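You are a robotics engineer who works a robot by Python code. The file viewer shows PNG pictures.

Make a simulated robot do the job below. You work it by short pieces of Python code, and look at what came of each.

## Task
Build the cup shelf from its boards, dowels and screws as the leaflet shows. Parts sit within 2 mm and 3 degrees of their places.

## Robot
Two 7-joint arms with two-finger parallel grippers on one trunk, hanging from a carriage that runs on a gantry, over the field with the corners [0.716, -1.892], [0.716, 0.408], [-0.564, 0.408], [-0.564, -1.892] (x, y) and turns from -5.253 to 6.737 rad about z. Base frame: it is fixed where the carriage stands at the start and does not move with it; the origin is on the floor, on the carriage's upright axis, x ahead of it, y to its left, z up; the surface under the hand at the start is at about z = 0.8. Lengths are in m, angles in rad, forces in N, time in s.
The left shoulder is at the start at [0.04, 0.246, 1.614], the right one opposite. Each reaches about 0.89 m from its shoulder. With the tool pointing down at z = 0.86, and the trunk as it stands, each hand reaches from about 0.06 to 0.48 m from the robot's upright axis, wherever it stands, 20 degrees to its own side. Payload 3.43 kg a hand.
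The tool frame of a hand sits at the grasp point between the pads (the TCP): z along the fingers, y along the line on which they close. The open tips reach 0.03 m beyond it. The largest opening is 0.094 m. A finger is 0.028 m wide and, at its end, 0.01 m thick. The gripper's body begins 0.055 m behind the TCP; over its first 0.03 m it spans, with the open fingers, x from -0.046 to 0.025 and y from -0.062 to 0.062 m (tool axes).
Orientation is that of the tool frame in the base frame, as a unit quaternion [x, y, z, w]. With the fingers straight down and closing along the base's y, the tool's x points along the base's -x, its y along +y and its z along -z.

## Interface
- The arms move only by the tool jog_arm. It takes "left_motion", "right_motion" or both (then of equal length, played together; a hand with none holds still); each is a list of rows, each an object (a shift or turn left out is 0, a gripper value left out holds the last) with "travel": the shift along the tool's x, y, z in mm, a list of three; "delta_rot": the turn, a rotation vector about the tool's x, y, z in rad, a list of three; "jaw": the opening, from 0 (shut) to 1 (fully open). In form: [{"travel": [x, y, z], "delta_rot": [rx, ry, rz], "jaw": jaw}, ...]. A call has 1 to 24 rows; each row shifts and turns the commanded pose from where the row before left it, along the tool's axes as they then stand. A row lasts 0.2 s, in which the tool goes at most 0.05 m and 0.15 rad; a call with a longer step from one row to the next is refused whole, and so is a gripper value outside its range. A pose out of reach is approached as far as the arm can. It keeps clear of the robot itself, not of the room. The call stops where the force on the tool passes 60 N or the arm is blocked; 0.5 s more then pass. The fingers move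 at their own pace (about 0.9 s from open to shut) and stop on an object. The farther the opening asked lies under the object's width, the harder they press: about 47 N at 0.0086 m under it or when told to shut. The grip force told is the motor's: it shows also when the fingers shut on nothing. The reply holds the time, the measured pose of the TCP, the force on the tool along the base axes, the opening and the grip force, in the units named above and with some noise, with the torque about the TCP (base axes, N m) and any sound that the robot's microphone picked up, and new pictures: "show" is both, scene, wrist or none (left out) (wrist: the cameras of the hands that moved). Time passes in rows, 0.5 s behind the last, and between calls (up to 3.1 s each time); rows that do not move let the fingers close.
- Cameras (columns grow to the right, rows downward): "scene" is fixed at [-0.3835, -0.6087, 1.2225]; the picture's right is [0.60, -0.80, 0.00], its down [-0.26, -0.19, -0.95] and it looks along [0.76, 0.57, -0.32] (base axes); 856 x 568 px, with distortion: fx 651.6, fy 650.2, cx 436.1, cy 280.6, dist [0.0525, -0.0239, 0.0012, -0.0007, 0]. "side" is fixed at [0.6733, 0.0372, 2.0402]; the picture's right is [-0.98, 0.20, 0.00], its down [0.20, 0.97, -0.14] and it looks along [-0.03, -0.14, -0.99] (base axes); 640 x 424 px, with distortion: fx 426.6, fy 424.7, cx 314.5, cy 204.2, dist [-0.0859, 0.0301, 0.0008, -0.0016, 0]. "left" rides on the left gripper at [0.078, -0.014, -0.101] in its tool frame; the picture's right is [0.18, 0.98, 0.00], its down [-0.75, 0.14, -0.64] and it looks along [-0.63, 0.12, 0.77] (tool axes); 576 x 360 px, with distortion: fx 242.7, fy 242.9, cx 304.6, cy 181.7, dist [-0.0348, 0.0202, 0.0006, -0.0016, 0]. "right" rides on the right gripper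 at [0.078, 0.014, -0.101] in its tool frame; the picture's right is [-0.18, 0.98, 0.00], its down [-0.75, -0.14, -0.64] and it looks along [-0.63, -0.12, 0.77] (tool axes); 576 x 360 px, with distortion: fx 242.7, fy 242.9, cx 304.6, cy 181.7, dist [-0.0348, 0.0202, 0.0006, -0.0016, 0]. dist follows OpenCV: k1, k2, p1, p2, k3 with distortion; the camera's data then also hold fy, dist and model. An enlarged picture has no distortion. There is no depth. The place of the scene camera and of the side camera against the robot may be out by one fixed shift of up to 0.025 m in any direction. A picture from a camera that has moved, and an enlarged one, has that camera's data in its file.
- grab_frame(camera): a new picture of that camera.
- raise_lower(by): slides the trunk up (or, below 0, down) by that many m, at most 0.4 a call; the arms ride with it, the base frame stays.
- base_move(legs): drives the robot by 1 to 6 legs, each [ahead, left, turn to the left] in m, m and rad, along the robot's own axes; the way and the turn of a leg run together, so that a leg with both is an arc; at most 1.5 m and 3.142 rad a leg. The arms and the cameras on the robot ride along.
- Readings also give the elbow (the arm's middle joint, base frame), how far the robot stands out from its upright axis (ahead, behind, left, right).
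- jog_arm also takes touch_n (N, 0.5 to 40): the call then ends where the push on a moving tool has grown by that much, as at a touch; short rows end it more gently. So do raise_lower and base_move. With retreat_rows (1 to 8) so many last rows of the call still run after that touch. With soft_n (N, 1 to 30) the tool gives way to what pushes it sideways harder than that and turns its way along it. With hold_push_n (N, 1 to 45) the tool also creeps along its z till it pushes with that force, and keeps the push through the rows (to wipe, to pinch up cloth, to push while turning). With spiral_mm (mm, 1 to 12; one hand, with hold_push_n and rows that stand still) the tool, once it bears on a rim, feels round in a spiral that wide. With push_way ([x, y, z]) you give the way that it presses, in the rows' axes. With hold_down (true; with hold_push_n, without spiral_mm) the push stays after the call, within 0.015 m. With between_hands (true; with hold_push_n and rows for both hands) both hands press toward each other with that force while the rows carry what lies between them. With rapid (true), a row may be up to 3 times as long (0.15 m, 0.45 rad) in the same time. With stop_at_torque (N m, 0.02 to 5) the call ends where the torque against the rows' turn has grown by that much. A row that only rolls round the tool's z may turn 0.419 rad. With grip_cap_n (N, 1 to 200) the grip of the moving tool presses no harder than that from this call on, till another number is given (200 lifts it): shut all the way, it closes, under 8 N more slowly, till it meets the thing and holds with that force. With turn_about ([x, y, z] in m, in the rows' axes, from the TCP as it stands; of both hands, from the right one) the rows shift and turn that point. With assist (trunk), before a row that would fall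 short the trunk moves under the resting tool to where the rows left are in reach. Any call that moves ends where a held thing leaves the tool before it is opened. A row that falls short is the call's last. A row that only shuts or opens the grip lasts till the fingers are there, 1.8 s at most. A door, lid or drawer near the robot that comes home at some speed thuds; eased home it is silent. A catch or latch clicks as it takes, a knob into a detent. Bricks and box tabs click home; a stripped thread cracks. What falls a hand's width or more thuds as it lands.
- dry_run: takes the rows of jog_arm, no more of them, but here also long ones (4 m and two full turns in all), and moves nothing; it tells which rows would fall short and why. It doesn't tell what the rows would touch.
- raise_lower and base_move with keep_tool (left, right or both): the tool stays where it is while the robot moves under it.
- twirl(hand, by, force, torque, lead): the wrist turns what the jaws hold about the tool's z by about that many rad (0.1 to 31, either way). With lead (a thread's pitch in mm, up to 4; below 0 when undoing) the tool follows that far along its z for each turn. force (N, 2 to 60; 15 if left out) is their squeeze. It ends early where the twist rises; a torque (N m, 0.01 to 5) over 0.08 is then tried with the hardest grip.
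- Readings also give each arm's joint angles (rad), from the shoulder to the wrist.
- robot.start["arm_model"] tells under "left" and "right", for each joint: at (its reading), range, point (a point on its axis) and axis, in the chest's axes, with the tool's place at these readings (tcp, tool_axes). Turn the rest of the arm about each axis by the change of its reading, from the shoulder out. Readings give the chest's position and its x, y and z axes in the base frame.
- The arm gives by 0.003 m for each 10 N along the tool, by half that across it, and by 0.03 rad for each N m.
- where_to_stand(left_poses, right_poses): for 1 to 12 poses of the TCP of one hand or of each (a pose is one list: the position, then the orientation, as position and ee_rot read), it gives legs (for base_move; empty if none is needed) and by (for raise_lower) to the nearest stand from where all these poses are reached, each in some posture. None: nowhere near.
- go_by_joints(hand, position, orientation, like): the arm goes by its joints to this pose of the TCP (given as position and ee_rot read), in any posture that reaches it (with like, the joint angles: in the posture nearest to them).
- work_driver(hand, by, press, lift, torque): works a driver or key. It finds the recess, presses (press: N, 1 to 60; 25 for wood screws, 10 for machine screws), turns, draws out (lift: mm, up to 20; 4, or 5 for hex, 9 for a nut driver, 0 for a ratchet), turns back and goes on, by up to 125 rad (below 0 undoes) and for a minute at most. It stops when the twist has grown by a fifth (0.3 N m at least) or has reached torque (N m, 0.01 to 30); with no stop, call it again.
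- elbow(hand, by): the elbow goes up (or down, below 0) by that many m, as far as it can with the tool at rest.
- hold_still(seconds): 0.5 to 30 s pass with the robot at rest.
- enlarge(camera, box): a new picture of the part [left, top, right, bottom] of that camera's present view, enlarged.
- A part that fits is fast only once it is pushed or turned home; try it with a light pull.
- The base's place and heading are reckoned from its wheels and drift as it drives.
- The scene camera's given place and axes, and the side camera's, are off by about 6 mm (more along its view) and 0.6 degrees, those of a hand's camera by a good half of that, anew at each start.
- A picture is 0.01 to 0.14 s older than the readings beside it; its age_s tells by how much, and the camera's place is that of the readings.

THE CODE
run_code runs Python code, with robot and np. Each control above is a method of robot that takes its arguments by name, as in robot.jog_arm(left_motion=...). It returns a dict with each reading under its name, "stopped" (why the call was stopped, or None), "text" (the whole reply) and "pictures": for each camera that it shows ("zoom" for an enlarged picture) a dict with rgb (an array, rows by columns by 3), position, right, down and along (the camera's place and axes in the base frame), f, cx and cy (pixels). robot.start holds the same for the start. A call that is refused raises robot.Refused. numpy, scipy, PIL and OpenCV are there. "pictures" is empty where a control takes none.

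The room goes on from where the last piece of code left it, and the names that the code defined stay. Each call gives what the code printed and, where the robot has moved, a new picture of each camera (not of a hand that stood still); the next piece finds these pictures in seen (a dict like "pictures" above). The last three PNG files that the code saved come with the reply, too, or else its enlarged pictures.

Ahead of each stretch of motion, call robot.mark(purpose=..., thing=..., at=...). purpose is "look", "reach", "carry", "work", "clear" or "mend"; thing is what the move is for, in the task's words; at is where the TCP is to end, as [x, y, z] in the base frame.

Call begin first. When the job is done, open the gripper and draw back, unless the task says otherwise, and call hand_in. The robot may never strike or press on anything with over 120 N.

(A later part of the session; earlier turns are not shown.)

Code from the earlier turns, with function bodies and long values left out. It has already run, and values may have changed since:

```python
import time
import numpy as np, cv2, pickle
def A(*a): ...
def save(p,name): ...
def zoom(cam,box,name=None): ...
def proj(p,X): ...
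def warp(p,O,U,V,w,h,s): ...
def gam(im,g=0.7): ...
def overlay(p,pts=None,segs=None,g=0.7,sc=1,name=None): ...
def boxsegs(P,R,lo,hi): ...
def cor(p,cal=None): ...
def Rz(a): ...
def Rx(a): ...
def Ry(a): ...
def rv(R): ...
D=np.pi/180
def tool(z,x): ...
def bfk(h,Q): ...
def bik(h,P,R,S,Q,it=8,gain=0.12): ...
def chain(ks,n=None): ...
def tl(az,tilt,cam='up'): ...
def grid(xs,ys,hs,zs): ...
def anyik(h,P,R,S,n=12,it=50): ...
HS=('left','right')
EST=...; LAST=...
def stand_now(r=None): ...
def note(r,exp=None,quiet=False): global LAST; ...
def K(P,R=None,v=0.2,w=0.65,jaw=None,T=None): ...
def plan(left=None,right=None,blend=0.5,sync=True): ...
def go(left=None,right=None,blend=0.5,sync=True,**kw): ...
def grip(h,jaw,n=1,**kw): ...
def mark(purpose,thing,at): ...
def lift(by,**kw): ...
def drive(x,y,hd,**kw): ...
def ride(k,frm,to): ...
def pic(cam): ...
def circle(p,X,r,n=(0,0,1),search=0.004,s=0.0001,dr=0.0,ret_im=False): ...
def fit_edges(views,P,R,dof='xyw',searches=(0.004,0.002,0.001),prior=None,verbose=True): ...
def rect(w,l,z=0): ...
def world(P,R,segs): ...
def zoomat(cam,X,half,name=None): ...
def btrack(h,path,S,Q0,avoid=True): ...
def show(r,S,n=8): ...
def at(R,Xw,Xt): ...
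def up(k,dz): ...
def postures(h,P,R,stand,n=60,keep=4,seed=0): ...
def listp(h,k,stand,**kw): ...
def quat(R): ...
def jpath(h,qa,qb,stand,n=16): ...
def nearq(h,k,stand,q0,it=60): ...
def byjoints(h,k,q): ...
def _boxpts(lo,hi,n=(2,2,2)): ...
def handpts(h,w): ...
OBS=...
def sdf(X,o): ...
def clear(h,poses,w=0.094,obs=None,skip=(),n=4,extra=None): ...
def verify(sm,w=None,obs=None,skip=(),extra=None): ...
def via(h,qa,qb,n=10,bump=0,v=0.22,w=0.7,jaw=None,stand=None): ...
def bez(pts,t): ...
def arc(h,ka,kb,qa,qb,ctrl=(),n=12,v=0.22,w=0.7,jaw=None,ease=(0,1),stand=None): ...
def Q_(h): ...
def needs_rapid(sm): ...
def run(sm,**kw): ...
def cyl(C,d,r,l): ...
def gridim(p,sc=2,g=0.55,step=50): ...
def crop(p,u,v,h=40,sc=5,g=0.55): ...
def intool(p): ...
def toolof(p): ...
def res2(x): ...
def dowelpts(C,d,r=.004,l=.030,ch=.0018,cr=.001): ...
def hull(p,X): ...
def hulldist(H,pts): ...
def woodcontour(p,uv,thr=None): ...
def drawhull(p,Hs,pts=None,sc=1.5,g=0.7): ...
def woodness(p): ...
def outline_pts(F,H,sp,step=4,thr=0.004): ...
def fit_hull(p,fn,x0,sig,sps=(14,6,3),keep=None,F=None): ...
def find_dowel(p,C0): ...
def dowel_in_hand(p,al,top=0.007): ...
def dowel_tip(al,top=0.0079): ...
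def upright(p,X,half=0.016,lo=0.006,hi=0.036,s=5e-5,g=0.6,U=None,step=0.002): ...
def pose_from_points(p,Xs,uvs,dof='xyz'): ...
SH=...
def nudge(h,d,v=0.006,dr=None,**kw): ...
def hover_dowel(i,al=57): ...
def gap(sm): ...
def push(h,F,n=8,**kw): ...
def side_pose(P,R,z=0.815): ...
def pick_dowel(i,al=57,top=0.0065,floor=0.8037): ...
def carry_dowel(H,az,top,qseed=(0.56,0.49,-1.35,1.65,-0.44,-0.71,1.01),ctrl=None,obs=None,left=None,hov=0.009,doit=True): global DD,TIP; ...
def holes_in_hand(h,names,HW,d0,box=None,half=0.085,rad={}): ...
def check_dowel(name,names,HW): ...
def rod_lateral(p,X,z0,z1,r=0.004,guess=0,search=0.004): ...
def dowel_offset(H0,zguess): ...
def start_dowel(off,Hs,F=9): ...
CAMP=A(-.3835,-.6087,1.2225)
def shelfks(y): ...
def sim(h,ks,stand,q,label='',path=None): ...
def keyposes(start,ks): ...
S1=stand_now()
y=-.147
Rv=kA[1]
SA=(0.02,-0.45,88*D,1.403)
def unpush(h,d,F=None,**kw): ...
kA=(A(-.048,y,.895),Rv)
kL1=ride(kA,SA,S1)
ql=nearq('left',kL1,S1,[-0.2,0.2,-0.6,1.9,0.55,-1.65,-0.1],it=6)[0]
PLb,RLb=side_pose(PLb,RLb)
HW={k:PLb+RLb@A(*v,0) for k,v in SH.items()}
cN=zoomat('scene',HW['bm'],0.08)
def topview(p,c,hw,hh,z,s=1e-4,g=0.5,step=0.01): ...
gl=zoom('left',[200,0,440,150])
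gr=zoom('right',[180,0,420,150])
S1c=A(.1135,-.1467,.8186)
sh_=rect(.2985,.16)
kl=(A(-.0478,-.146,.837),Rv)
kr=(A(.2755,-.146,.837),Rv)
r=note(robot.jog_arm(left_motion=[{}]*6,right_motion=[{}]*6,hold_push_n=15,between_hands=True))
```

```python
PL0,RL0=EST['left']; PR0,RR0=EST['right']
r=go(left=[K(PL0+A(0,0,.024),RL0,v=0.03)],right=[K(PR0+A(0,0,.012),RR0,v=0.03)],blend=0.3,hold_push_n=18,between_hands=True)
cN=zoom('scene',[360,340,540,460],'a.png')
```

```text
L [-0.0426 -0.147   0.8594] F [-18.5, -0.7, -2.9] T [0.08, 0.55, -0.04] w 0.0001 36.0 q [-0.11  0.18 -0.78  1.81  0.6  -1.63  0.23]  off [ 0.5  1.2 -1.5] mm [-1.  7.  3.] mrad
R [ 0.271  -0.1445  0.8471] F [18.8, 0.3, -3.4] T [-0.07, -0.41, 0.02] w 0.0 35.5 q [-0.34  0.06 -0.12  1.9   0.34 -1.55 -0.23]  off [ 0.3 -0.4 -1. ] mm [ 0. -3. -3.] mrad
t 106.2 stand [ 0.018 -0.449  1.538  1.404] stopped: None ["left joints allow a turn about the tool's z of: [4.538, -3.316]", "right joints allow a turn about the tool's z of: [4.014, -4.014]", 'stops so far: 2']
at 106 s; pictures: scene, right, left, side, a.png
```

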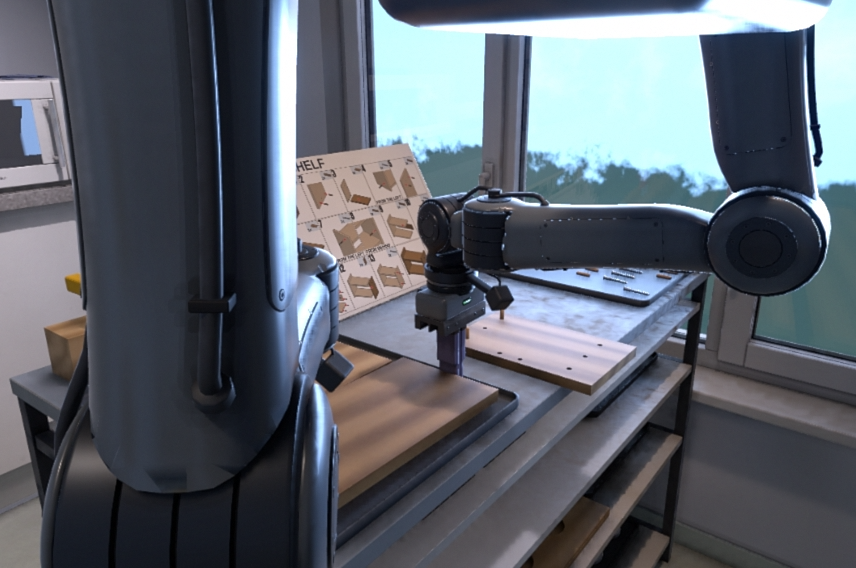

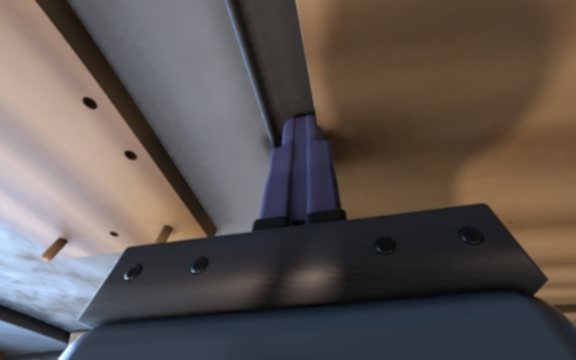

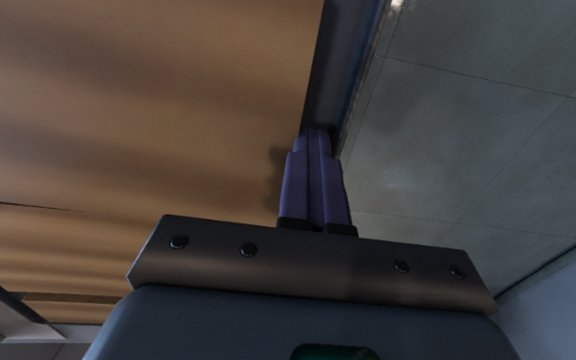

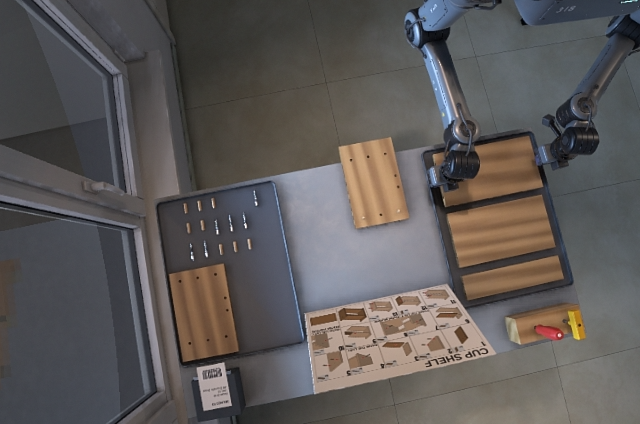

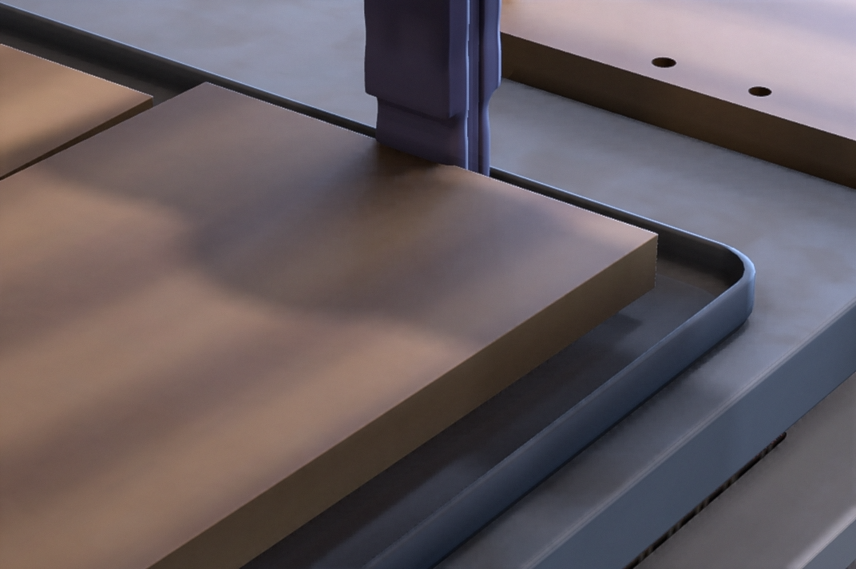

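```python
PL1,RL1=EST['left']; PR1,RR1=EST['right']; dx=A(-.127,0,0)
r=go(left=[K(PL1+dx,RL1,v=0.08),K(PL1+dx-A(0,0,.0095),RL1,T=0.8)],right=[K(PR1+dx,RR1,v=0.08),K(PR1+dx-A(0,0,.0115),RR1,T=0.8)],blend=0.4,hold_push_n=18,between_hands=True)
```

```text
L [-0.1528 -0.1469  0.8533] F [-14.0, -3.4, 15.2] T [-0.16, 0.29, -0.12] w 0.0001 36.4 q [-0.32  0.14 -0.38  1.92  0.52 -1.58 -0.09]  off [16.8  0.1  3.3] mm [-5. -9. -1.] mrad
R [ 0.1317 -0.1436  0.8507] F [21.2, -5.0, 34.3] T [-0.25, -0.52, 0.04] w 0.0 35.1 q [-0.18  0.16 -0.62  1.82  0.46 -1.59  0.16]  off [-12.3   0.9  15.1] mm [-0. -1.  0.] mrad
t 109.4 stand [ 0.02  -0.45   1.538  1.404] stopped: None ["left joints allow a turn about the tool's z of: [4.363, -3.84]", "right joints allow a turn about the tool's z of: [3.665, -4.712]", 'stops so far: 2']
at 109 s; pictures: scene, right, left, side
```

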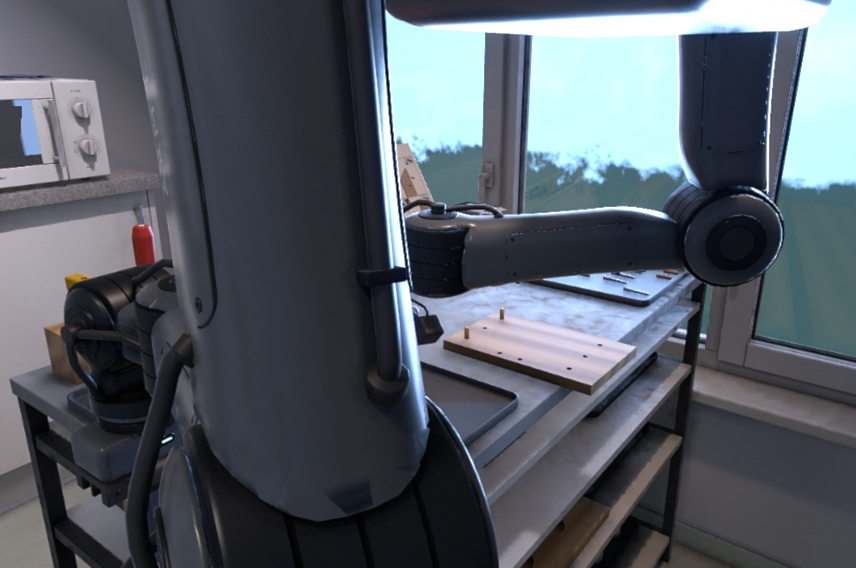

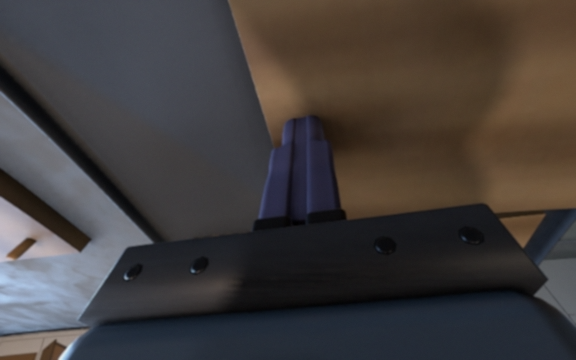

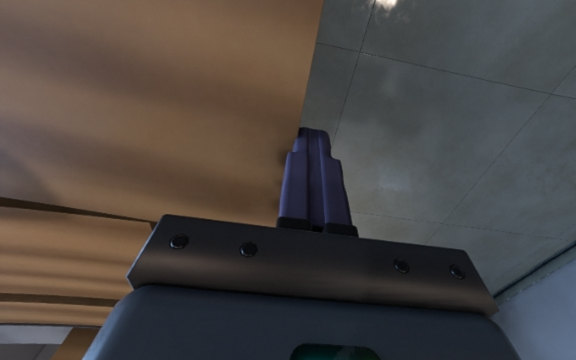

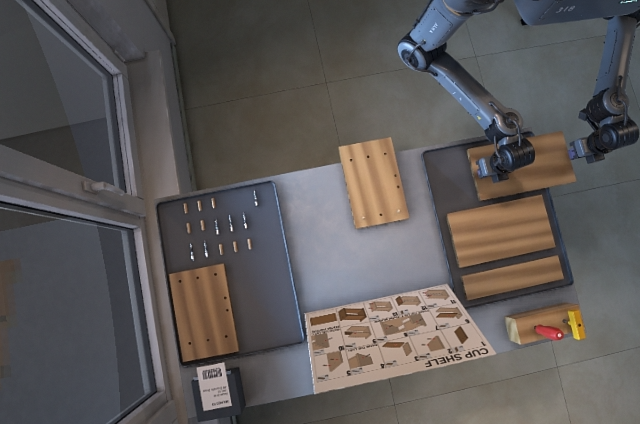

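```python
PL2,RL2=EST['left']; PR2,RR2=EST['right']
mark('clear','shelf board',PL2+A(-.03,0,.03))
r=go(left=[K(PL2+A(-.006,0,.010),RL2,T=0.5),K(PL2+A(-.04,0,.03),RL2,v=0.08)],right=[K(PR2+A(.003,0,.002),RR2,T=0.5),K(PR2+A(.006,0,.016),RR2,T=0.5),K(PR2+A(.03,0,.06),RR2,v=0.1)],blend=0.2,check=False)
sN=zoom('side',[440,105,610,230])
Ps,Rs=fit_edges([(sN,sh_),(pic('left'),sh_),(pic('right'),sh_)],A(-.005,-.146,.8255),Ry(2.6*D),dof='xyzuvw',searches=(0.012,0.005,0.002))
overlay(cor(sN),segs=world(Ps,Rs,sh_),name='a.png'); print([Ps+Rs@a for a,b in sh_])
```

```text
L [-0.1911 -0.1469  0.8806] F [0.0, 0.1, 0.4] T [0.01, 0.0, -0.02] w 0.0001 36.4 q [-0.36  0.14 -0.26  2.02  0.5  -1.64 -0.18]  off [ 1.7  0.  -2.7] mm [ 3. -8.  0.] mrad
R [ 0.1561 -0.1464  0.8995] F [0.2, -0.4, -0.4] T [0.01, 0.04, -0.02] w 0.0 34.8 q [-0.21  0.22 -0.57  2.    0.44 -1.72  0.13]  off [ -5.6  -2.8 -11.2] mm [ 1. 18.  4.] mrad
t 111.7 stand [ 0.018 -0.45   1.538  1.404] stopped: None ["left joints allow a turn about the tool's z of: [3.665, -3.665]", "right joints allow a turn about the tool's z of: [3.316, -3.84]", 'stops so far: 2']
fit [-0.0022 -0.1439  0.8214] rpy [ 4.32  3.04 -0.42] n 142 inl 0.75 med px 0.54
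[array([-0.1522, -0.2225,  0.8233]), array([ 0.1459, -0.2247,  0.8075]), array([ 0.1477, -0.0652,  0.8195]), array([-0.1504, -0.063 ,  0.8354])]
at 112 s; pictures: scene, right, left, side, a.png
```

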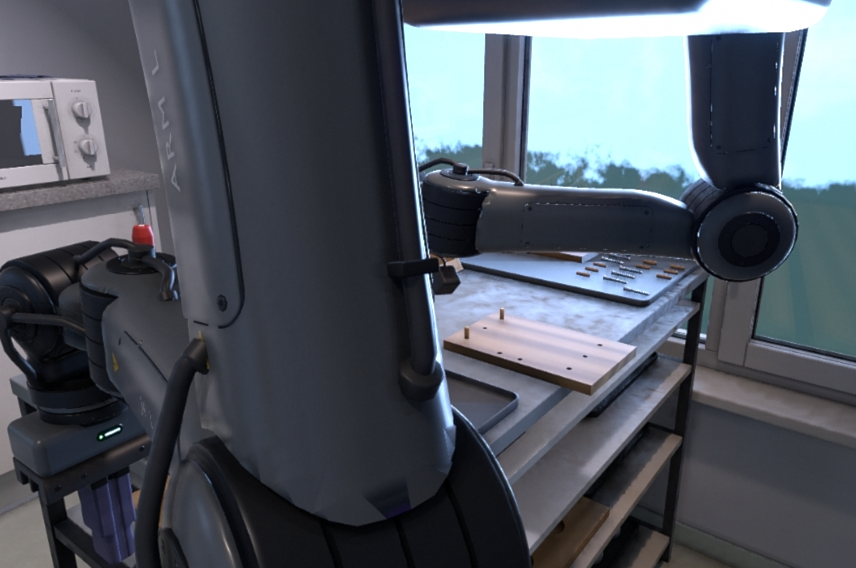

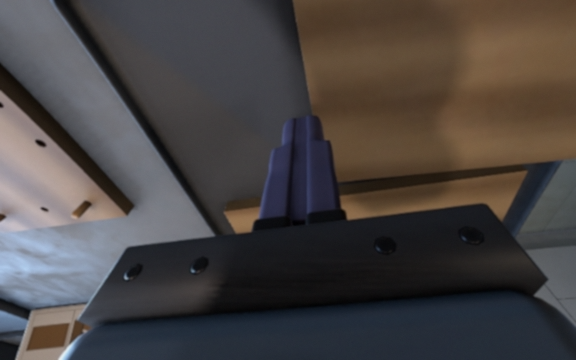

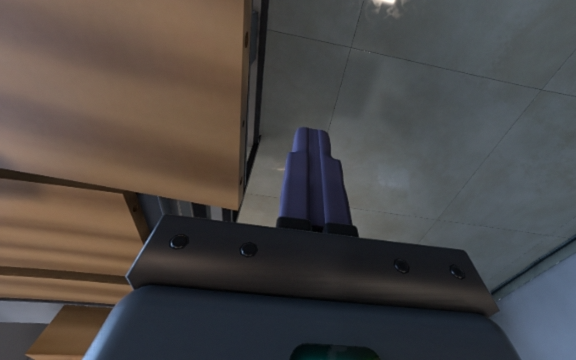

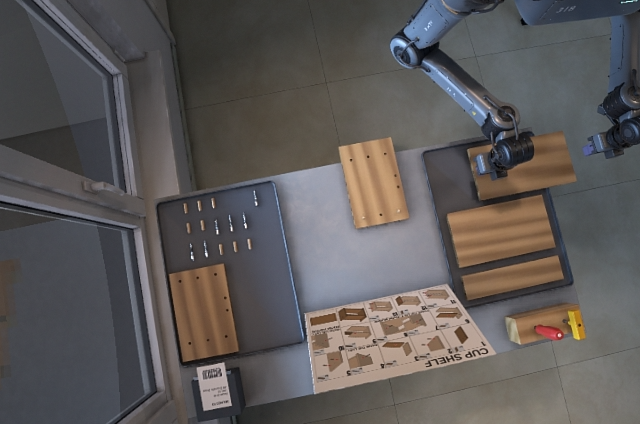

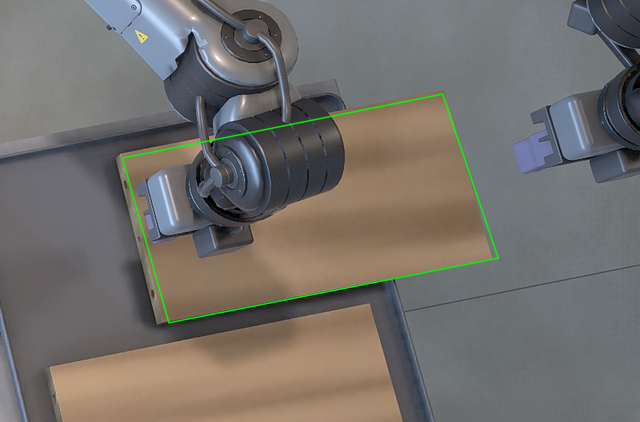

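```python
Ps,Rs=fit_edges([(sN,sh_)],A(0.0,-.146,.8253),Ry(2.4*D),dof='xyw',searches=(0.006,0.003,0.0015))
for h in HS: fit_edges([(pic(h),sh_)],Ps,Rs,dof='xyw',searches=(0.004,0.002))
overlay(cor(sN),segs=world(Ps,Rs,sh_),name='a.png')
SAn=stand_now()
Rg=Rs@tool((1,0,0),(0,1,0)); endmid=Ps+Rs@A(-.14925,0,-.008); print('end',endmid)
kg0=(endmid-Rg[:,2]*0.06,Rg); kg1=(endmid+Rg[:,2]*0.0475,Rg); print(kg1[0],kg1[0]+Rg@A(0,0,.03))
qg=nearq('left',kg0,SAn,[0.4,0.7,-1.8,1.1,0.5,1.14,-.9],it=6)[0]; print(qg)
OBS['shelf']=(Ps+Rs@A(0,0,-.008),Rs,A(.14925,.08,.008))
jp=jpath('left',Q_('left'),qg,SAn); print(clear('left',jp,0.0)); print(np.array([p for p,_ in jp])[::3])
Qi=np.linspace(Q_('left'),qg,10); PP=bfk('left',Qi)[2]@Rz(SAn[2]).T+A(SAn[0],SAn[1],SAn[3]); print('elbow to scene camera',np.linalg.norm(PP[:,3]-CAMP,axis=1))
```

```text
fit [ 0.0009 -0.1448  0.8253] rpy [ 0.    2.4  -0.38] n 120 inl 0.62 med px 0.74
fit [-0.0019 -0.1425  0.8253] rpy [ 0.    2.4  -1.62] n 45 inl 0.76 med px 0.15
fit [ 0.0033 -0.1418  0.8253] rpy [ 0.    2.4  -1.22] n 42 inl 0.93 med px 0.17
end [-0.1485 -0.1438  0.8236]
[-0.1011 -0.1441  0.8216] [-0.0711 -0.1443  0.8203]
[ 0.423   0.7556 -1.6854  0.9247  0.4156  1.3371 -0.8164]
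[(-0.0101, 'body', 'tray1', 9), (-0.0085, 'tips', 'tray1', 11), (-0.008, 'body', 'shelf', 10), (-0.0076, 'fingers', 'shelf', 12)]
[[-0.1789 -0.1079  0.8678]
 [-0.1274 -0.0196  0.8508]
 [-0.0744  0.0158  0.8471]
 [-0.0528 -0.0068  0.8373]
 [-0.0943 -0.0695  0.8222]
 [-0.2085 -0.1434  0.8261]]
elbow to scene camera [0.2185 0.2294 0.2418 0.2552 0.2689 0.2826 0.2959 0.3085 0.3201 0.3306]
at 112 s; pictures: a.png
```

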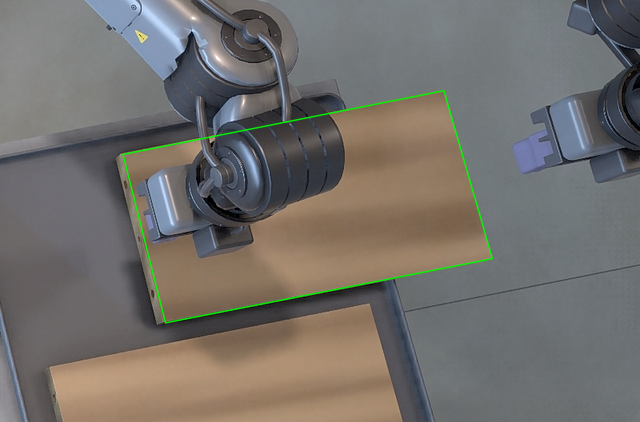

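```python
kg1=(endmid+Rg[:,2]*0.042,Rg); kg0=(endmid-Rg[:,2]*0.05,Rg)
SA2=SAn[:3]+(1.60,); SB=(0.47,-0.46,78*D,1.6)
for q5,q7 in ((0.5,-.9),(1.0,-.4),(1.3,-0.2)):
    qg=nearq('left',kg0,SAn,[0.4,0.7,-1.8-(q5-.5)*.5,1.1,q5,1.14,q7],it=4)[0]
    ks=arc('left',EST['left'],kg0,Q_('left'),qg,ctrl=[A(-.25,-.09,.90),A(-.25,-.10,.85)],w=0.9,jaw=0.45)
    sm=plan(left=ks); verify(sm,w={'left':.042})
    q3=sim('left',None,SAn,Q_('left'),'grip',path=sm['left'][0]+[kg1])
    for az in (0,180):
        kf=ride((A(.454,-.083,1.10),tl(az,0,'under')),SB,SA2); k1=(kg1[0]+A(0,0,.2),Rg); k2=(A(-.03,y,1.10),Ry(70*D)@Rg)
        sim('left',[k1,k2,kf],SA2,q3,'     az %d'%az)
```

```text
left 21 rows; margin 0.35 at 0 q end [ 0.4   0.75 -1.43  0.94 -0.4   1.31 -1.47] elbow z min 1.08
     [(0.0238, 'tips', 'shelf', 0), (0.0495, 'fingers', 'shelf', 0), (0.0679, 'body', 'shelf', 9), (0.0975, 'tips', 'tray1', 0)]
grip margin 0.35 q [ 0.35  0.65 -1.34  1.04 -0.41  1.11 -1.46] elbow [-0.41 -0.29  1.14]
     az 0 margin -0.02 q [ 0.83  0.45 -1.36  1.68 -1.49 -0.67  1.34] elbow [-0.34 -0.16  1.39]
     az 180 margin 0.15 q [ 1.04  0.45 -1.65  1.71 -1.31 -0.51 -1.72] elbow [-0.34 -0.12  1.44]
left 21 rows; margin 0.35 at 0 q end [ 0.41  0.77 -1.56  0.98 -0.01  1.31 -1.16] elbow z min 1.08
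     [(0.0239, 'tips', 'shelf', 20), (0.0495, 'fingers', 'shelf', 0), (0.0563, 'body', 'shelf', 9), (0.0981, 'tips', 'tray1', 0)]
grip margin 0.35 q [ 0.41  0.68 -1.56  1.07 -0.01  1.13 -1.16] elbow [-0.41 -0.28  1.14]
     az 0 margin 0.07 q [ 0.94  0.46 -1.52  1.7  -1.39 -0.58  1.38] elbow [-0.34 -0.14  1.41]
     az 180 margin 0.33 q [ 1.24  0.41 -1.92  1.74 -1.14 -0.38 -1.63] elbow [-0.32 -0.1   1.48]
left 21 rows; margin 0.35 at 0 q end [ 0.43  0.76 -1.64  0.97  0.24  1.31 -0.96] elbow z min 1.08
     [(0.0239, 'tips', 'shelf', 20), (0.0496, 'fingers', 'shelf', 0), (0.0508, 'body', 'shelf', 9), (0.0893, 'wrist', 'shelf', 9)]
grip margin 0.35 q [ 0.45  0.67 -1.69  1.06  0.24  1.12 -0.97] elbow [-0.41 -0.27  1.15]
     az 0 margin 0.16 q [ 1.05  0.45 -1.66  1.71 -1.3  -0.51  1.42] elbow [-0.34 -0.12  1.44]
     az 180 margin 0.38 q [ 1.42  0.31 -2.18  1.77 -0.95 -0.26 -1.51] elbow [-0.3  -0.08  1.53]
at 112 s; pictures: none, as the robot has not moved
```

```python
def flipposes(C0,C1,offs,d=-1,zmid=1.04,up0=0.025,n=8):
    """C0, C1: the middle between the two TCPs before and after; offs: {hand:(offset,R)}"""
    out={}
    for h,(off,R0) in offs.items():
        ks=[(C0+off,R0)]
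        for u in np.linspace(0,1,n+1):
            Rr=Rx(u*d*np.pi); C=C0+(C1-C0)*u; C[2]=bez([C0[2]+up0,zmid,zmid,C1[2]+up0],u); ks.append((C+Rr@off,Rr@R0))
        ks.append((C1+Rr@off,Rr@R0)); out[h]=ks
    return out
def bestq(h,ks,S,seeds):
    res=[]
    for sd in seeds:
        Q0=bik(h,*ks[0],S,np.tile(sd,(len(S),1)),it=25,gain=0.03)[0]; M,Q,E=btrack(h,chain(ks),S,Q0); res.append((M.min(0),Q0))
    m=np.array([r[0] for r in res]); b=m.argmax(0); return m.max(0),np.array([res[j][1][i] for i,j in enumerate(b)])
RcL=tool((1,0,0),(0,0,1)); RcR=tool((-1,0,0),(0,0,1))
fp=flipposes(A(.454,-.083,.905),A(.47,-.14,1.0075),{'left':(A(-.034,0,0),RcL),'right':(A(.034,0,0),RcR)})
S=grid([0.35,0.42,0.49,0.56],[-0.6,-0.52,-0.44,-0.36],[75,82,90,100],[1.4,1.48,1.55])
t0=time.time()
sL=[[0.3,0.7,-1.5,1.2,a,0.9,b] for a,b in ((0,-2.5),(.7,-2),(-.7,2.6),(0,2.6))]; sR=[[0.3,0.7,-1.5,1.2,a,0.9,b] for a,b in ((0,-2.5),(.7,-2),(-.7,2.6),(0,2.6))]
mL,qL_=bestq('left',fp['left'],S,sL); mR,qR_=bestq('right',fp['right'],S,sR)
mV=anyik('left',A(.454,-.083,1.11),tl(180,0,'under'),S,n=6)[0]
o=show([mL,mR,mV],S,8); print(qL_[o[0]],qR_[o[0]]); print('flip only'); show([mL,mR],S,5); print(time.time()-t0)
```

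```text
(0.49,-0.44,  90,1.40) [0.59 0.59 0.36]
(0.56,-0.52, 100,1.40) [0.39 0.7  0.34]
(0.49,-0.52,  90,1.40) [0.65 0.64 0.34]
(0.42,-0.52,  82,1.40) [0.71 0.49 0.34]
(0.49,-0.44,  90,1.48) [0.46 0.46 0.33]
(0.42,-0.44,  82,1.48) [0.57 0.35 0.33]
(0.56,-0.52,  90,1.40) [0.61 0.5  0.33]
(0.49,-0.44,  82,1.48) [0.57 0.32 0.33]
[ 0.67    0.7021 -1.7889  1.3272  0.2835  0.9382 -2.3831] [ 0.6649  0.5744 -1.7749  1.3154  0.2529  0.8233 -2.4015]
flip only
(0.42,-0.52,  90,1.40) [0.64 0.65]
(0.49,-0.52,  90,1.40) [0.65 0.64]
(0.35,-0.44,  90,1.40) [0.59 0.62]
(0.56,-0.44,  90,1.40) [0.6  0.59]
(0.42,-0.44,  90,1.40) [0.6  0.59]
2.32875657081604
at 112 s; pictures: none, as the robot has not moved
```

```python
qg=nearq('left',kg0,SAn,[0.4,0.7,-2.2,1.1,1.3,1.14,-0.2],it=4)[0]
ksL=arc('left',EST['left'],kg0,Q_('left'),qg,ctrl=[A(-.25,-.09,.90),A(-.25,-.10,.85)],w=0.9,jaw=0.45)
q3=sim('left',None,SAn,Q_('left'),'grip',path=plan(left=ksL)['left'][0]+[kg1])
for zc in (1.45,1.5):
    SA2=SAn[:3]+(zc,); SB=(0.49,-0.47,88*D,zc)
    kf=ride((A(.454,-.083,1.11),tl(180,0,'under')),SB,SA2); k1=(kg1[0]+A(0,0,zc-1.404+.05),Rg); k2=(A(-.04,y,1.10),Ry(65*D)@Rg)
    q4=sim('left',[k1,k2,kf],SA2,q3,' swing %.2f'%zc)
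SB=(0.49,-0.47,88*D,1.47)
kObs=(A(.70,-.10,.96),tl(180,75,'up')); kO=ride(kObs,SB,SAn); print(kO[0])
qo=nearq('right',kO,SAn,[0.6,0.8,-1.7,1.4,0.25,0.7,-2.4],it=6)[0]; print(qo)
ksR=arc('right',EST['right'],kO,Q_('right'),qo,ctrl=[A(.22,-.14,.95)],w=0.9,jaw=1.0)
sm=plan(left=ksL,right=ksR); verify(sm,w={'left':.042,'right':.094}); print(gap(sm))
```

```text
grip margin 0.35 q [ 0.45  0.67 -1.69  1.06  0.24  1.12 -0.97] elbow [-0.41 -0.27  1.15]
 swing 1.45 margin 0.2 q [ 1.69  0.29 -1.95  1.94 -1.21 -0.01 -1.48] elbow [-0.29 -0.07  1.48]
 swing 1.50 margin 0.29 q [ 1.61  0.26 -2.02  1.87 -1.14 -0.09 -1.53] elbow [-0.28 -0.07  1.5 ]
[ 0.2267 -0.0793  0.8939]
[ 0.8332  0.8982 -1.8726  1.3265  0.0156  0.968  -2.5199]
left 28 rows; margin 0.35 at 0 q end [ 0.43  0.76 -1.64  0.97  0.24  1.31 -0.96] elbow z min 1.08
     [(0.0237, 'tips', 'shelf', 0), (0.0495, 'fingers', 'shelf', 0), (0.0504, 'body', 'shelf', 13), (0.0887, 'wrist', 'shelf', 12)]
right 28 rows; margin 0.31 at 0 q end [ 0.82  0.9  -1.84  1.33 -0.03  0.97 -2.55] elbow z min 1.07
     [(0.0382, 'tips', 'tray1', 15), (0.0437, 'body', 'tray1', 27), (0.0442, 'tips', 'shelf', 7), (0.0454, 'fingers', 'tray1', 17)]
(np.float64(0.225), 0)
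at 112 s; pictures: none, as the robot has not moved
```

```python
ksL=arc('left',EST['left'],kg0,Q_('left'),qg,ctrl=[A(-.25,-.09,.90),A(-.25,-.10,.85)],w=1.1,jaw=0.45)
ksR=arc('right',EST['right'],kO,Q_('right'),qo,ctrl=[A(.22,-.14,.95)],w=1.1,jaw=1.0)
sm=plan(left=ksL,right=ksR)
mark('reach','shelf board',kg1[0]); r=run(sm)
gl=zoom('left',[170,0,430,163])
sbox=boxsegs(A(0,0,0),np.eye(3),(-.14925,-.08,-.016),(.14925,.08,0))
overlay(cor(gl),segs=world(Ps,Rs,sbox),sc=1.5,name='a.png');
```

```text
L [-0.1981 -0.1426  0.8238] F [0.7, 0.5, 0.0] T [-0.02, -0.02, -0.03] w 0.042 0.0 q [ 0.43  0.76 -1.64  0.97  0.21  1.31 -0.98]  off [ 0.4  0.9 -1.9] mm [-3.  3. -0.] mrad
R [ 0.2273 -0.0789  0.894 ] F [0.1, 0.2, -1.0] T [0.03, 0.0, 0.03] w 0.0942 0.1 q [ 0.79  0.91 -1.77  1.33 -0.1   0.96 -2.59]  off [1.2 0.8 0.3] mm [-2. -2. -1.] mrad
t 117.4 stand [ 0.018 -0.45   1.538  1.404] stopped: None ["left joints allow a turn about the tool's z of: [2.967, -5.236]", "right joints allow a turn about the tool's z of: [6.283, -1.047]", 'stops so far: 2']
at 117 s; pictures: scene, right, left, side, a.png
```

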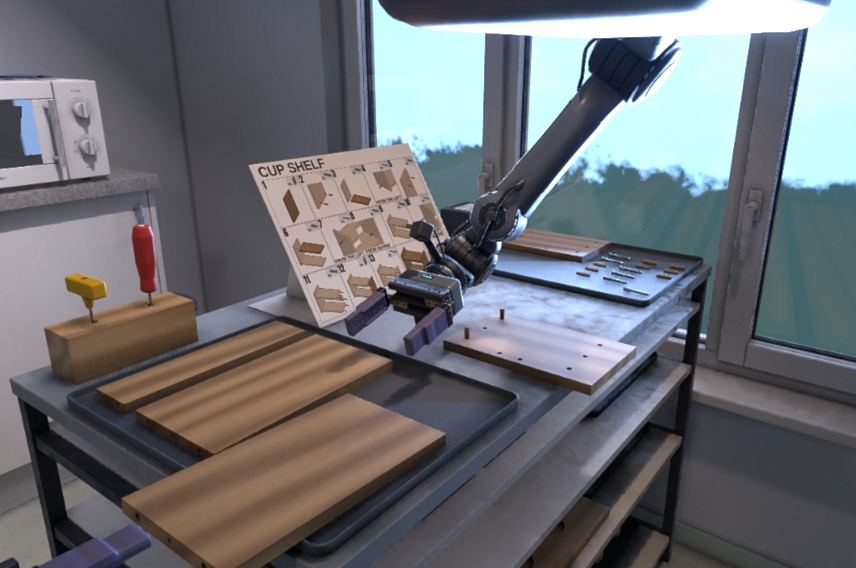

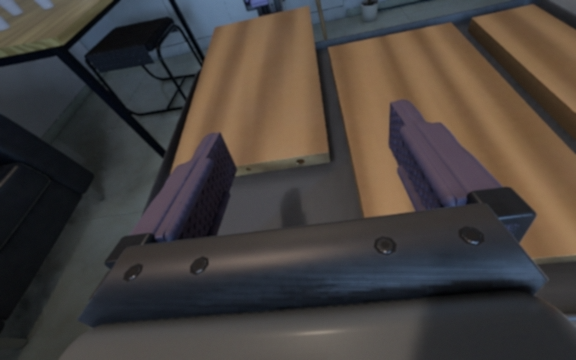

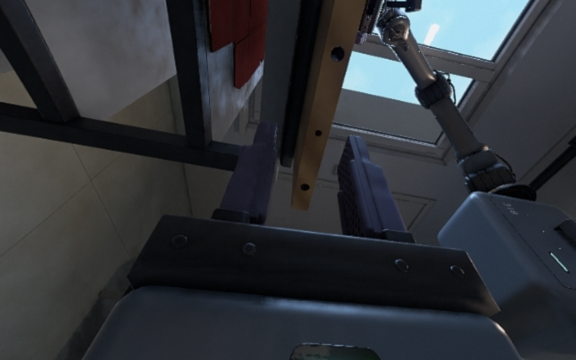

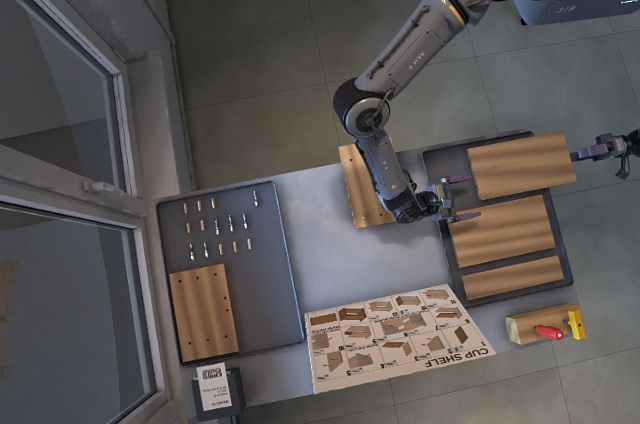

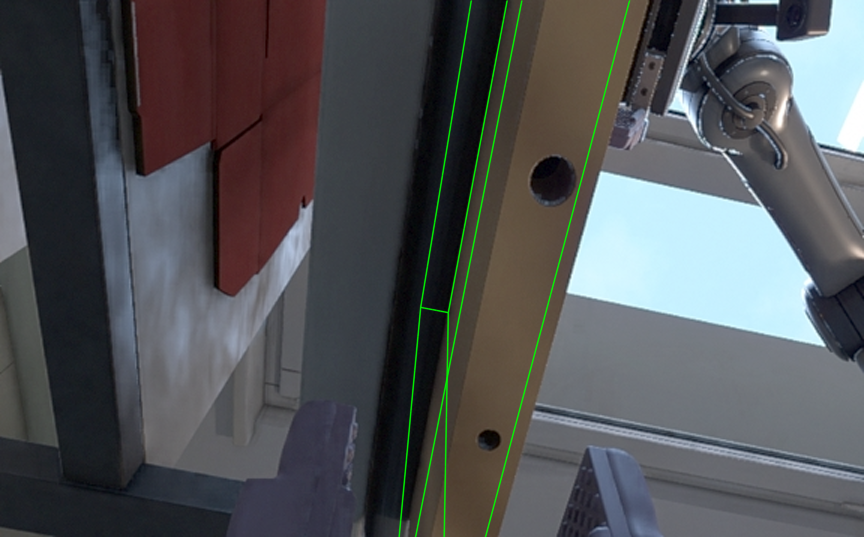

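```python
cN=zoom('scene',[110,360,460,568]); sN=zoom('side',[440,105,610,230])
Ps,Rs=fit_edges([(sN,sh_),(cN,sh_)],Ps+A(0,0,.001),Ry(0.5*D)@Rs,dof='xyzvw',searches=(0.004,0.002,0.001))
gl=zoom('left',[200,30,470,200])
Xs=np.array([Ps+Rs@A(-.14925,yy,-.008) for yy in (.052,0,-.052)])
cs=np.array([circle(gl,X+A(0,0,.001),rr,n=Rs[:,0],search=0.004) for X,rr in zip(Xs,(.004,.0025,.004))])
x,e=pose_from_points(gl,Xs,proj(cor(gl),cs),'xyzw'); print(x,e)
endh=Xs[1]+x[:3]; Pc_,Rc_=toolof(gl); print('end in hand frame',endh,'tool',Pc_,EST['left'][0])
overlay(cor(cN),segs=world(Ps,Rs,sh_),name='a.png');
```

```text
fit [ 0.0027 -0.1442  0.8269] rpy [-0.01  3.11 -0.69] n 244 inl 0.78 med px 0.25
[ 0.0035 -0.0017  0.0004  0.0005] 0.18036252726216162
end in hand frame [-0.1433 -0.1441  0.8275] tool [-0.1961 -0.1434  0.8229] [-0.1981 -0.1426  0.8238]
at 117 s; pictures: a.png
```

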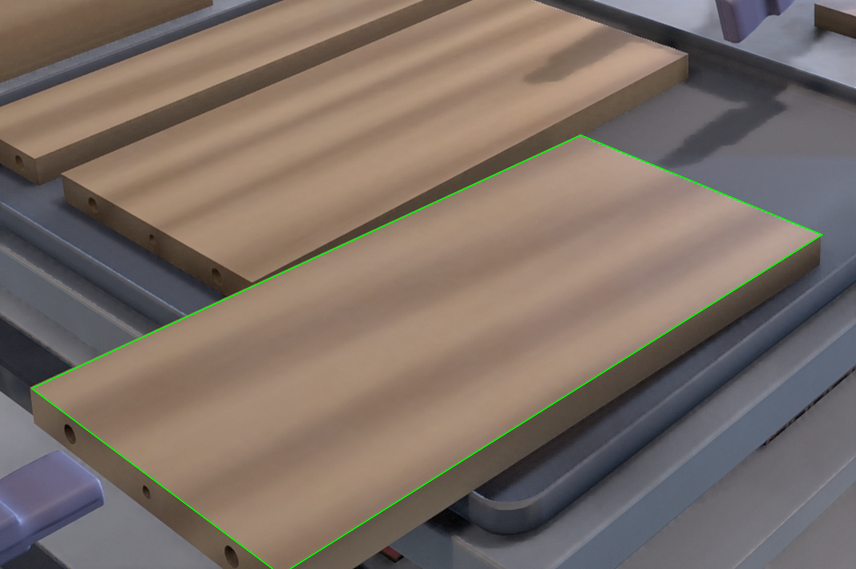

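```python
EST['left']=(Pc_,EST['left'][1]); Rg=Rs@tool((1,0,0),(0,1,0)); kg1=(endh+Rg[:,2]*0.041,Rg)
r=go(left=[K(endh-Rg[:,2]*0.035,Rg,v=0.05,w=0.1),K(kg1,v=0.07)],blend=0.3,quiet=True)
mark('carry','shelf board',[.454,-.083,1.11])
r=grip('left',0.0)
r=lift(0.066)
cN=zoom('scene',[110,290,460,520])
Ps2,Rs2=fit_edges([(zoom('side',[440,105,620,230]),sh_),(cN,sh_)],Ps+A(0,0,.062),Ry(1*D)@Rs,dof='xyzuvw',searches=(0.006,0.003,0.001))
overlay(cor(cN),segs=world(Ps2,Rs2,sh_),name='a.png')
P,R=EST['left']; print('shelf in tool',R.T@(Ps2+Rs2@A(-.14925,0,-.008)-P),np.degrees(rv(R.T@Rs2@tool((1,0,0),(0,1,0)))))
```

```text
L [-0.1044 -0.1428  0.8256] F [2.0, -1.2, -0.1] T [-0.19, 0.13, 0.02] w 0.0203 47.5 q [ 0.47  0.69 -1.69  1.11  0.19  1.09 -1.  ]  off [-0.1  0.   0. ] mm [-3.  7.  1.] mrad
R [ 0.2277 -0.0787  0.8941] F [-0.2, 0.5, 0.2] T [-0.02, 0.0, -0.03] w 0.0942 0.0 q [ 0.79  0.91 -1.77  1.33 -0.1   0.96 -2.59]  off [ 0.3  0.1 -0. ] mm [ 0. -0. -1.] mrad
t 120.6 stand [ 0.018 -0.45   1.538  1.404] stopped: None ["left joints allow a turn about the tool's z of: [2.967, -5.236]", 'stops so far: 2']
L [-0.1029 -0.1447  0.8905] F [0.2, 0.0, -5.2] T [0.01, 0.58, 0.0] w 0.0203 47.0 q [ 0.48  0.69 -1.71  1.11  0.22  1.09 -0.98]  off [ 1.4 -1.9 -1.1] mm [ 2.  5. -1.] mrad
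R [ 0.2281 -0.0783  0.9594] F [-0.5, 0.2, -0.4] T [-0.01, 0.01, -0.02] w 0.0942 0.0 q [ 0.8   0.9  -1.81  1.33 -0.06  0.96 -2.57]  off [ 0.8  0.8 -1.5] mm [-3. -0. -1.] mrad
t 122.0 stand [ 0.018 -0.451  1.538  1.468] stopped: None ['stops so far: 2']
fit [ 0.003  -0.1449  0.8909] rpy [ 0.38  3.28 -0.64] n 224 inl 0.84 med px 0.29
shelf in tool [ 0.0008 -0.0015 -0.0436] [ 0.0131  0.3235 -0.0086]
at 122 s; pictures: scene, right, left, side, a.png
```

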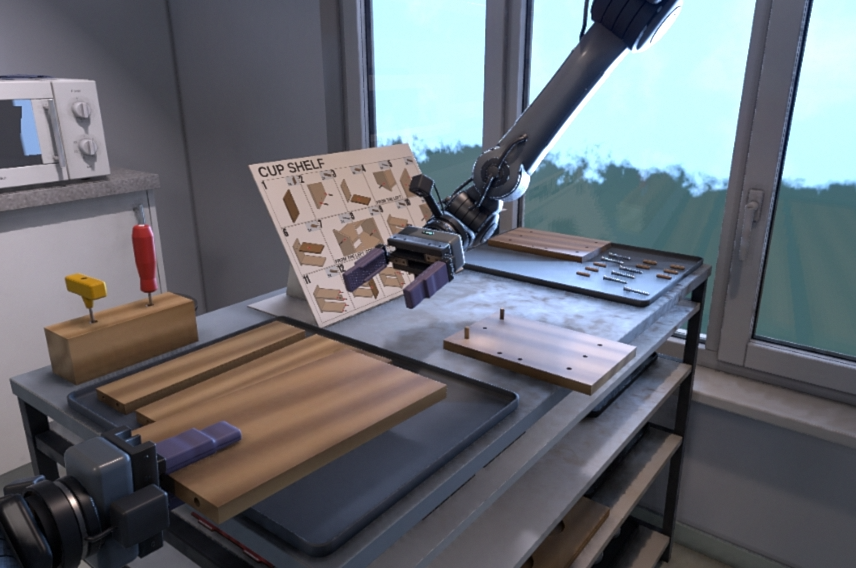

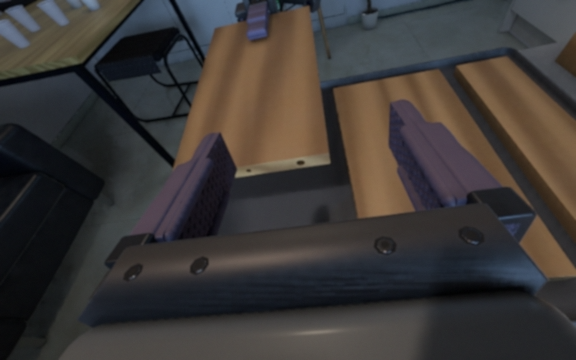

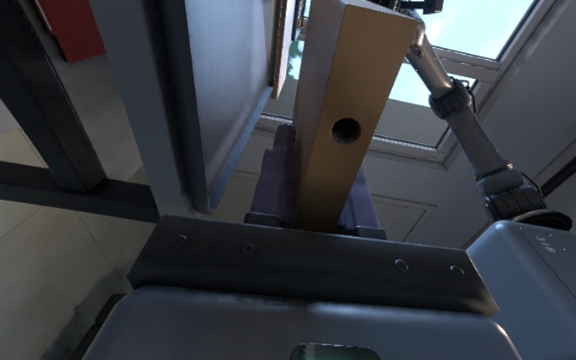

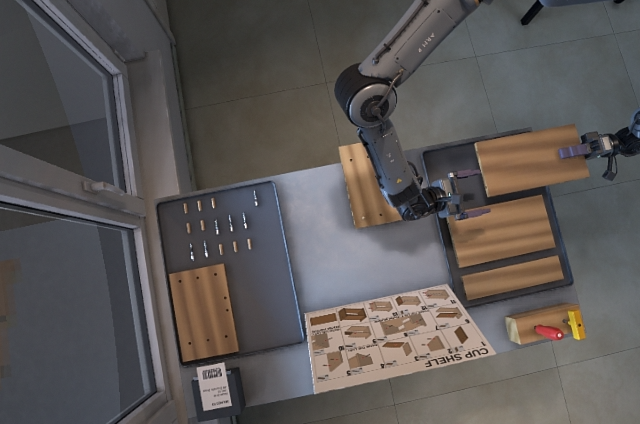

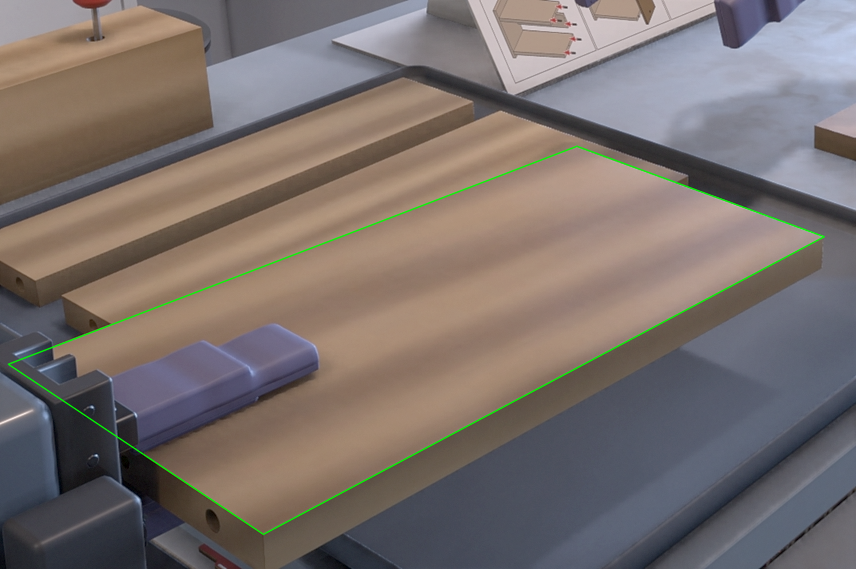

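```python
OBS.pop('shelf',None); SAn=stand_now(); SB=(0.49,-0.47,88*D,SAn[3])
shelf_in_tool=_boxpts((-.08,-.008,-.042),(.08,.008,.2565),(3,2,5))
yawL=np.arctan2(RLb[1,0],RLb[0,0])/D
kfB=(A(*HW['bm'][:2],1.108),tl(180+yawL,0,'under')); kf=ride(kfB,SB,SAn); P,R=EST['left']; print(kf[0])
ks=[K(A(-.095,-.14,.985),Ry(25*D)@R,v=0.15,w=0.55),K(A(-.06,-.125,1.085),Rz(-15*D)@Ry(60*D)@R,v=0.15,w=0.55),K(kf,v=0.15,w=0.55)]
sm=plan(left=ks,blend=0.6); rh=(EST['right'][0]+A(.08,0,.03),np.eye(3),A(.11,.07,.1))
verify(sm,extra={'left':shelf_in_tool},obs={'righthand':rh})
r=run(sm)
r=drive(SB[0],SB[1],88)
```

```text
[-0.0183 -0.0648  1.108 ]
left 26 rows; margin 0.3 at 25 q end [ 1.67  0.27 -2.    1.92 -1.16 -0.04 -1.5 ] elbow z min 1.22
     [(0.021, 'load', 'tray1', 18), (0.0405, 'load', 'table', 18), (0.0433, 'load', 'righthand', 0), (0.0541, 'tips', 'tray1', 0)]
L [-0.0209 -0.0635  1.1097] F [-0.5, 0.6, -4.8] T [-0.01, 0.0, -0.01] w 0.0203 46.6 q [ 1.66  0.29 -1.98  1.92 -1.17 -0.04 -1.51]  off [-2.6  1.3  1.7] mm [-8. -6.  8.] mrad
R [ 0.2255 -0.0785  0.9594] F [0.0, -0.6, 0.1] T [0.0, 0.0, 0.0] w 0.0942 0.0 q [ 0.8   0.91 -1.79  1.33 -0.08  0.96 -2.58]  off [0.2 0.2 0.1] mm [ 1. -0. -6.] mrad
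t 128.1 stand [ 0.018 -0.451  1.538  1.467] stopped: None ["left joints allow a turn about the tool's z of: [1.571, -4.538]", 'stops so far: 2']
leg [-0.003 -0.472 -0.002]
L [ 0.4513 -0.0822  1.1104] F [0.4, -0.6, -5.2] T [0.01, 0.0, 0.02] w 0.0203 47.7 q [ 1.66  0.29 -1.98  1.92 -1.18 -0.04 -1.5 ] 
R [ 0.6993 -0.0969  0.9597] F [0.3, 0.1, 0.3] T [0.01, 0.01, 0.01] w 0.0942 0.0 q [ 0.8   0.91 -1.79  1.33 -0.08  0.96 -2.58] 
t 131.2 stand [ 0.491 -0.468  1.538  1.468] stopped: None ['stops so far: 2']
at 131 s; pictures: scene, right, left, side
```

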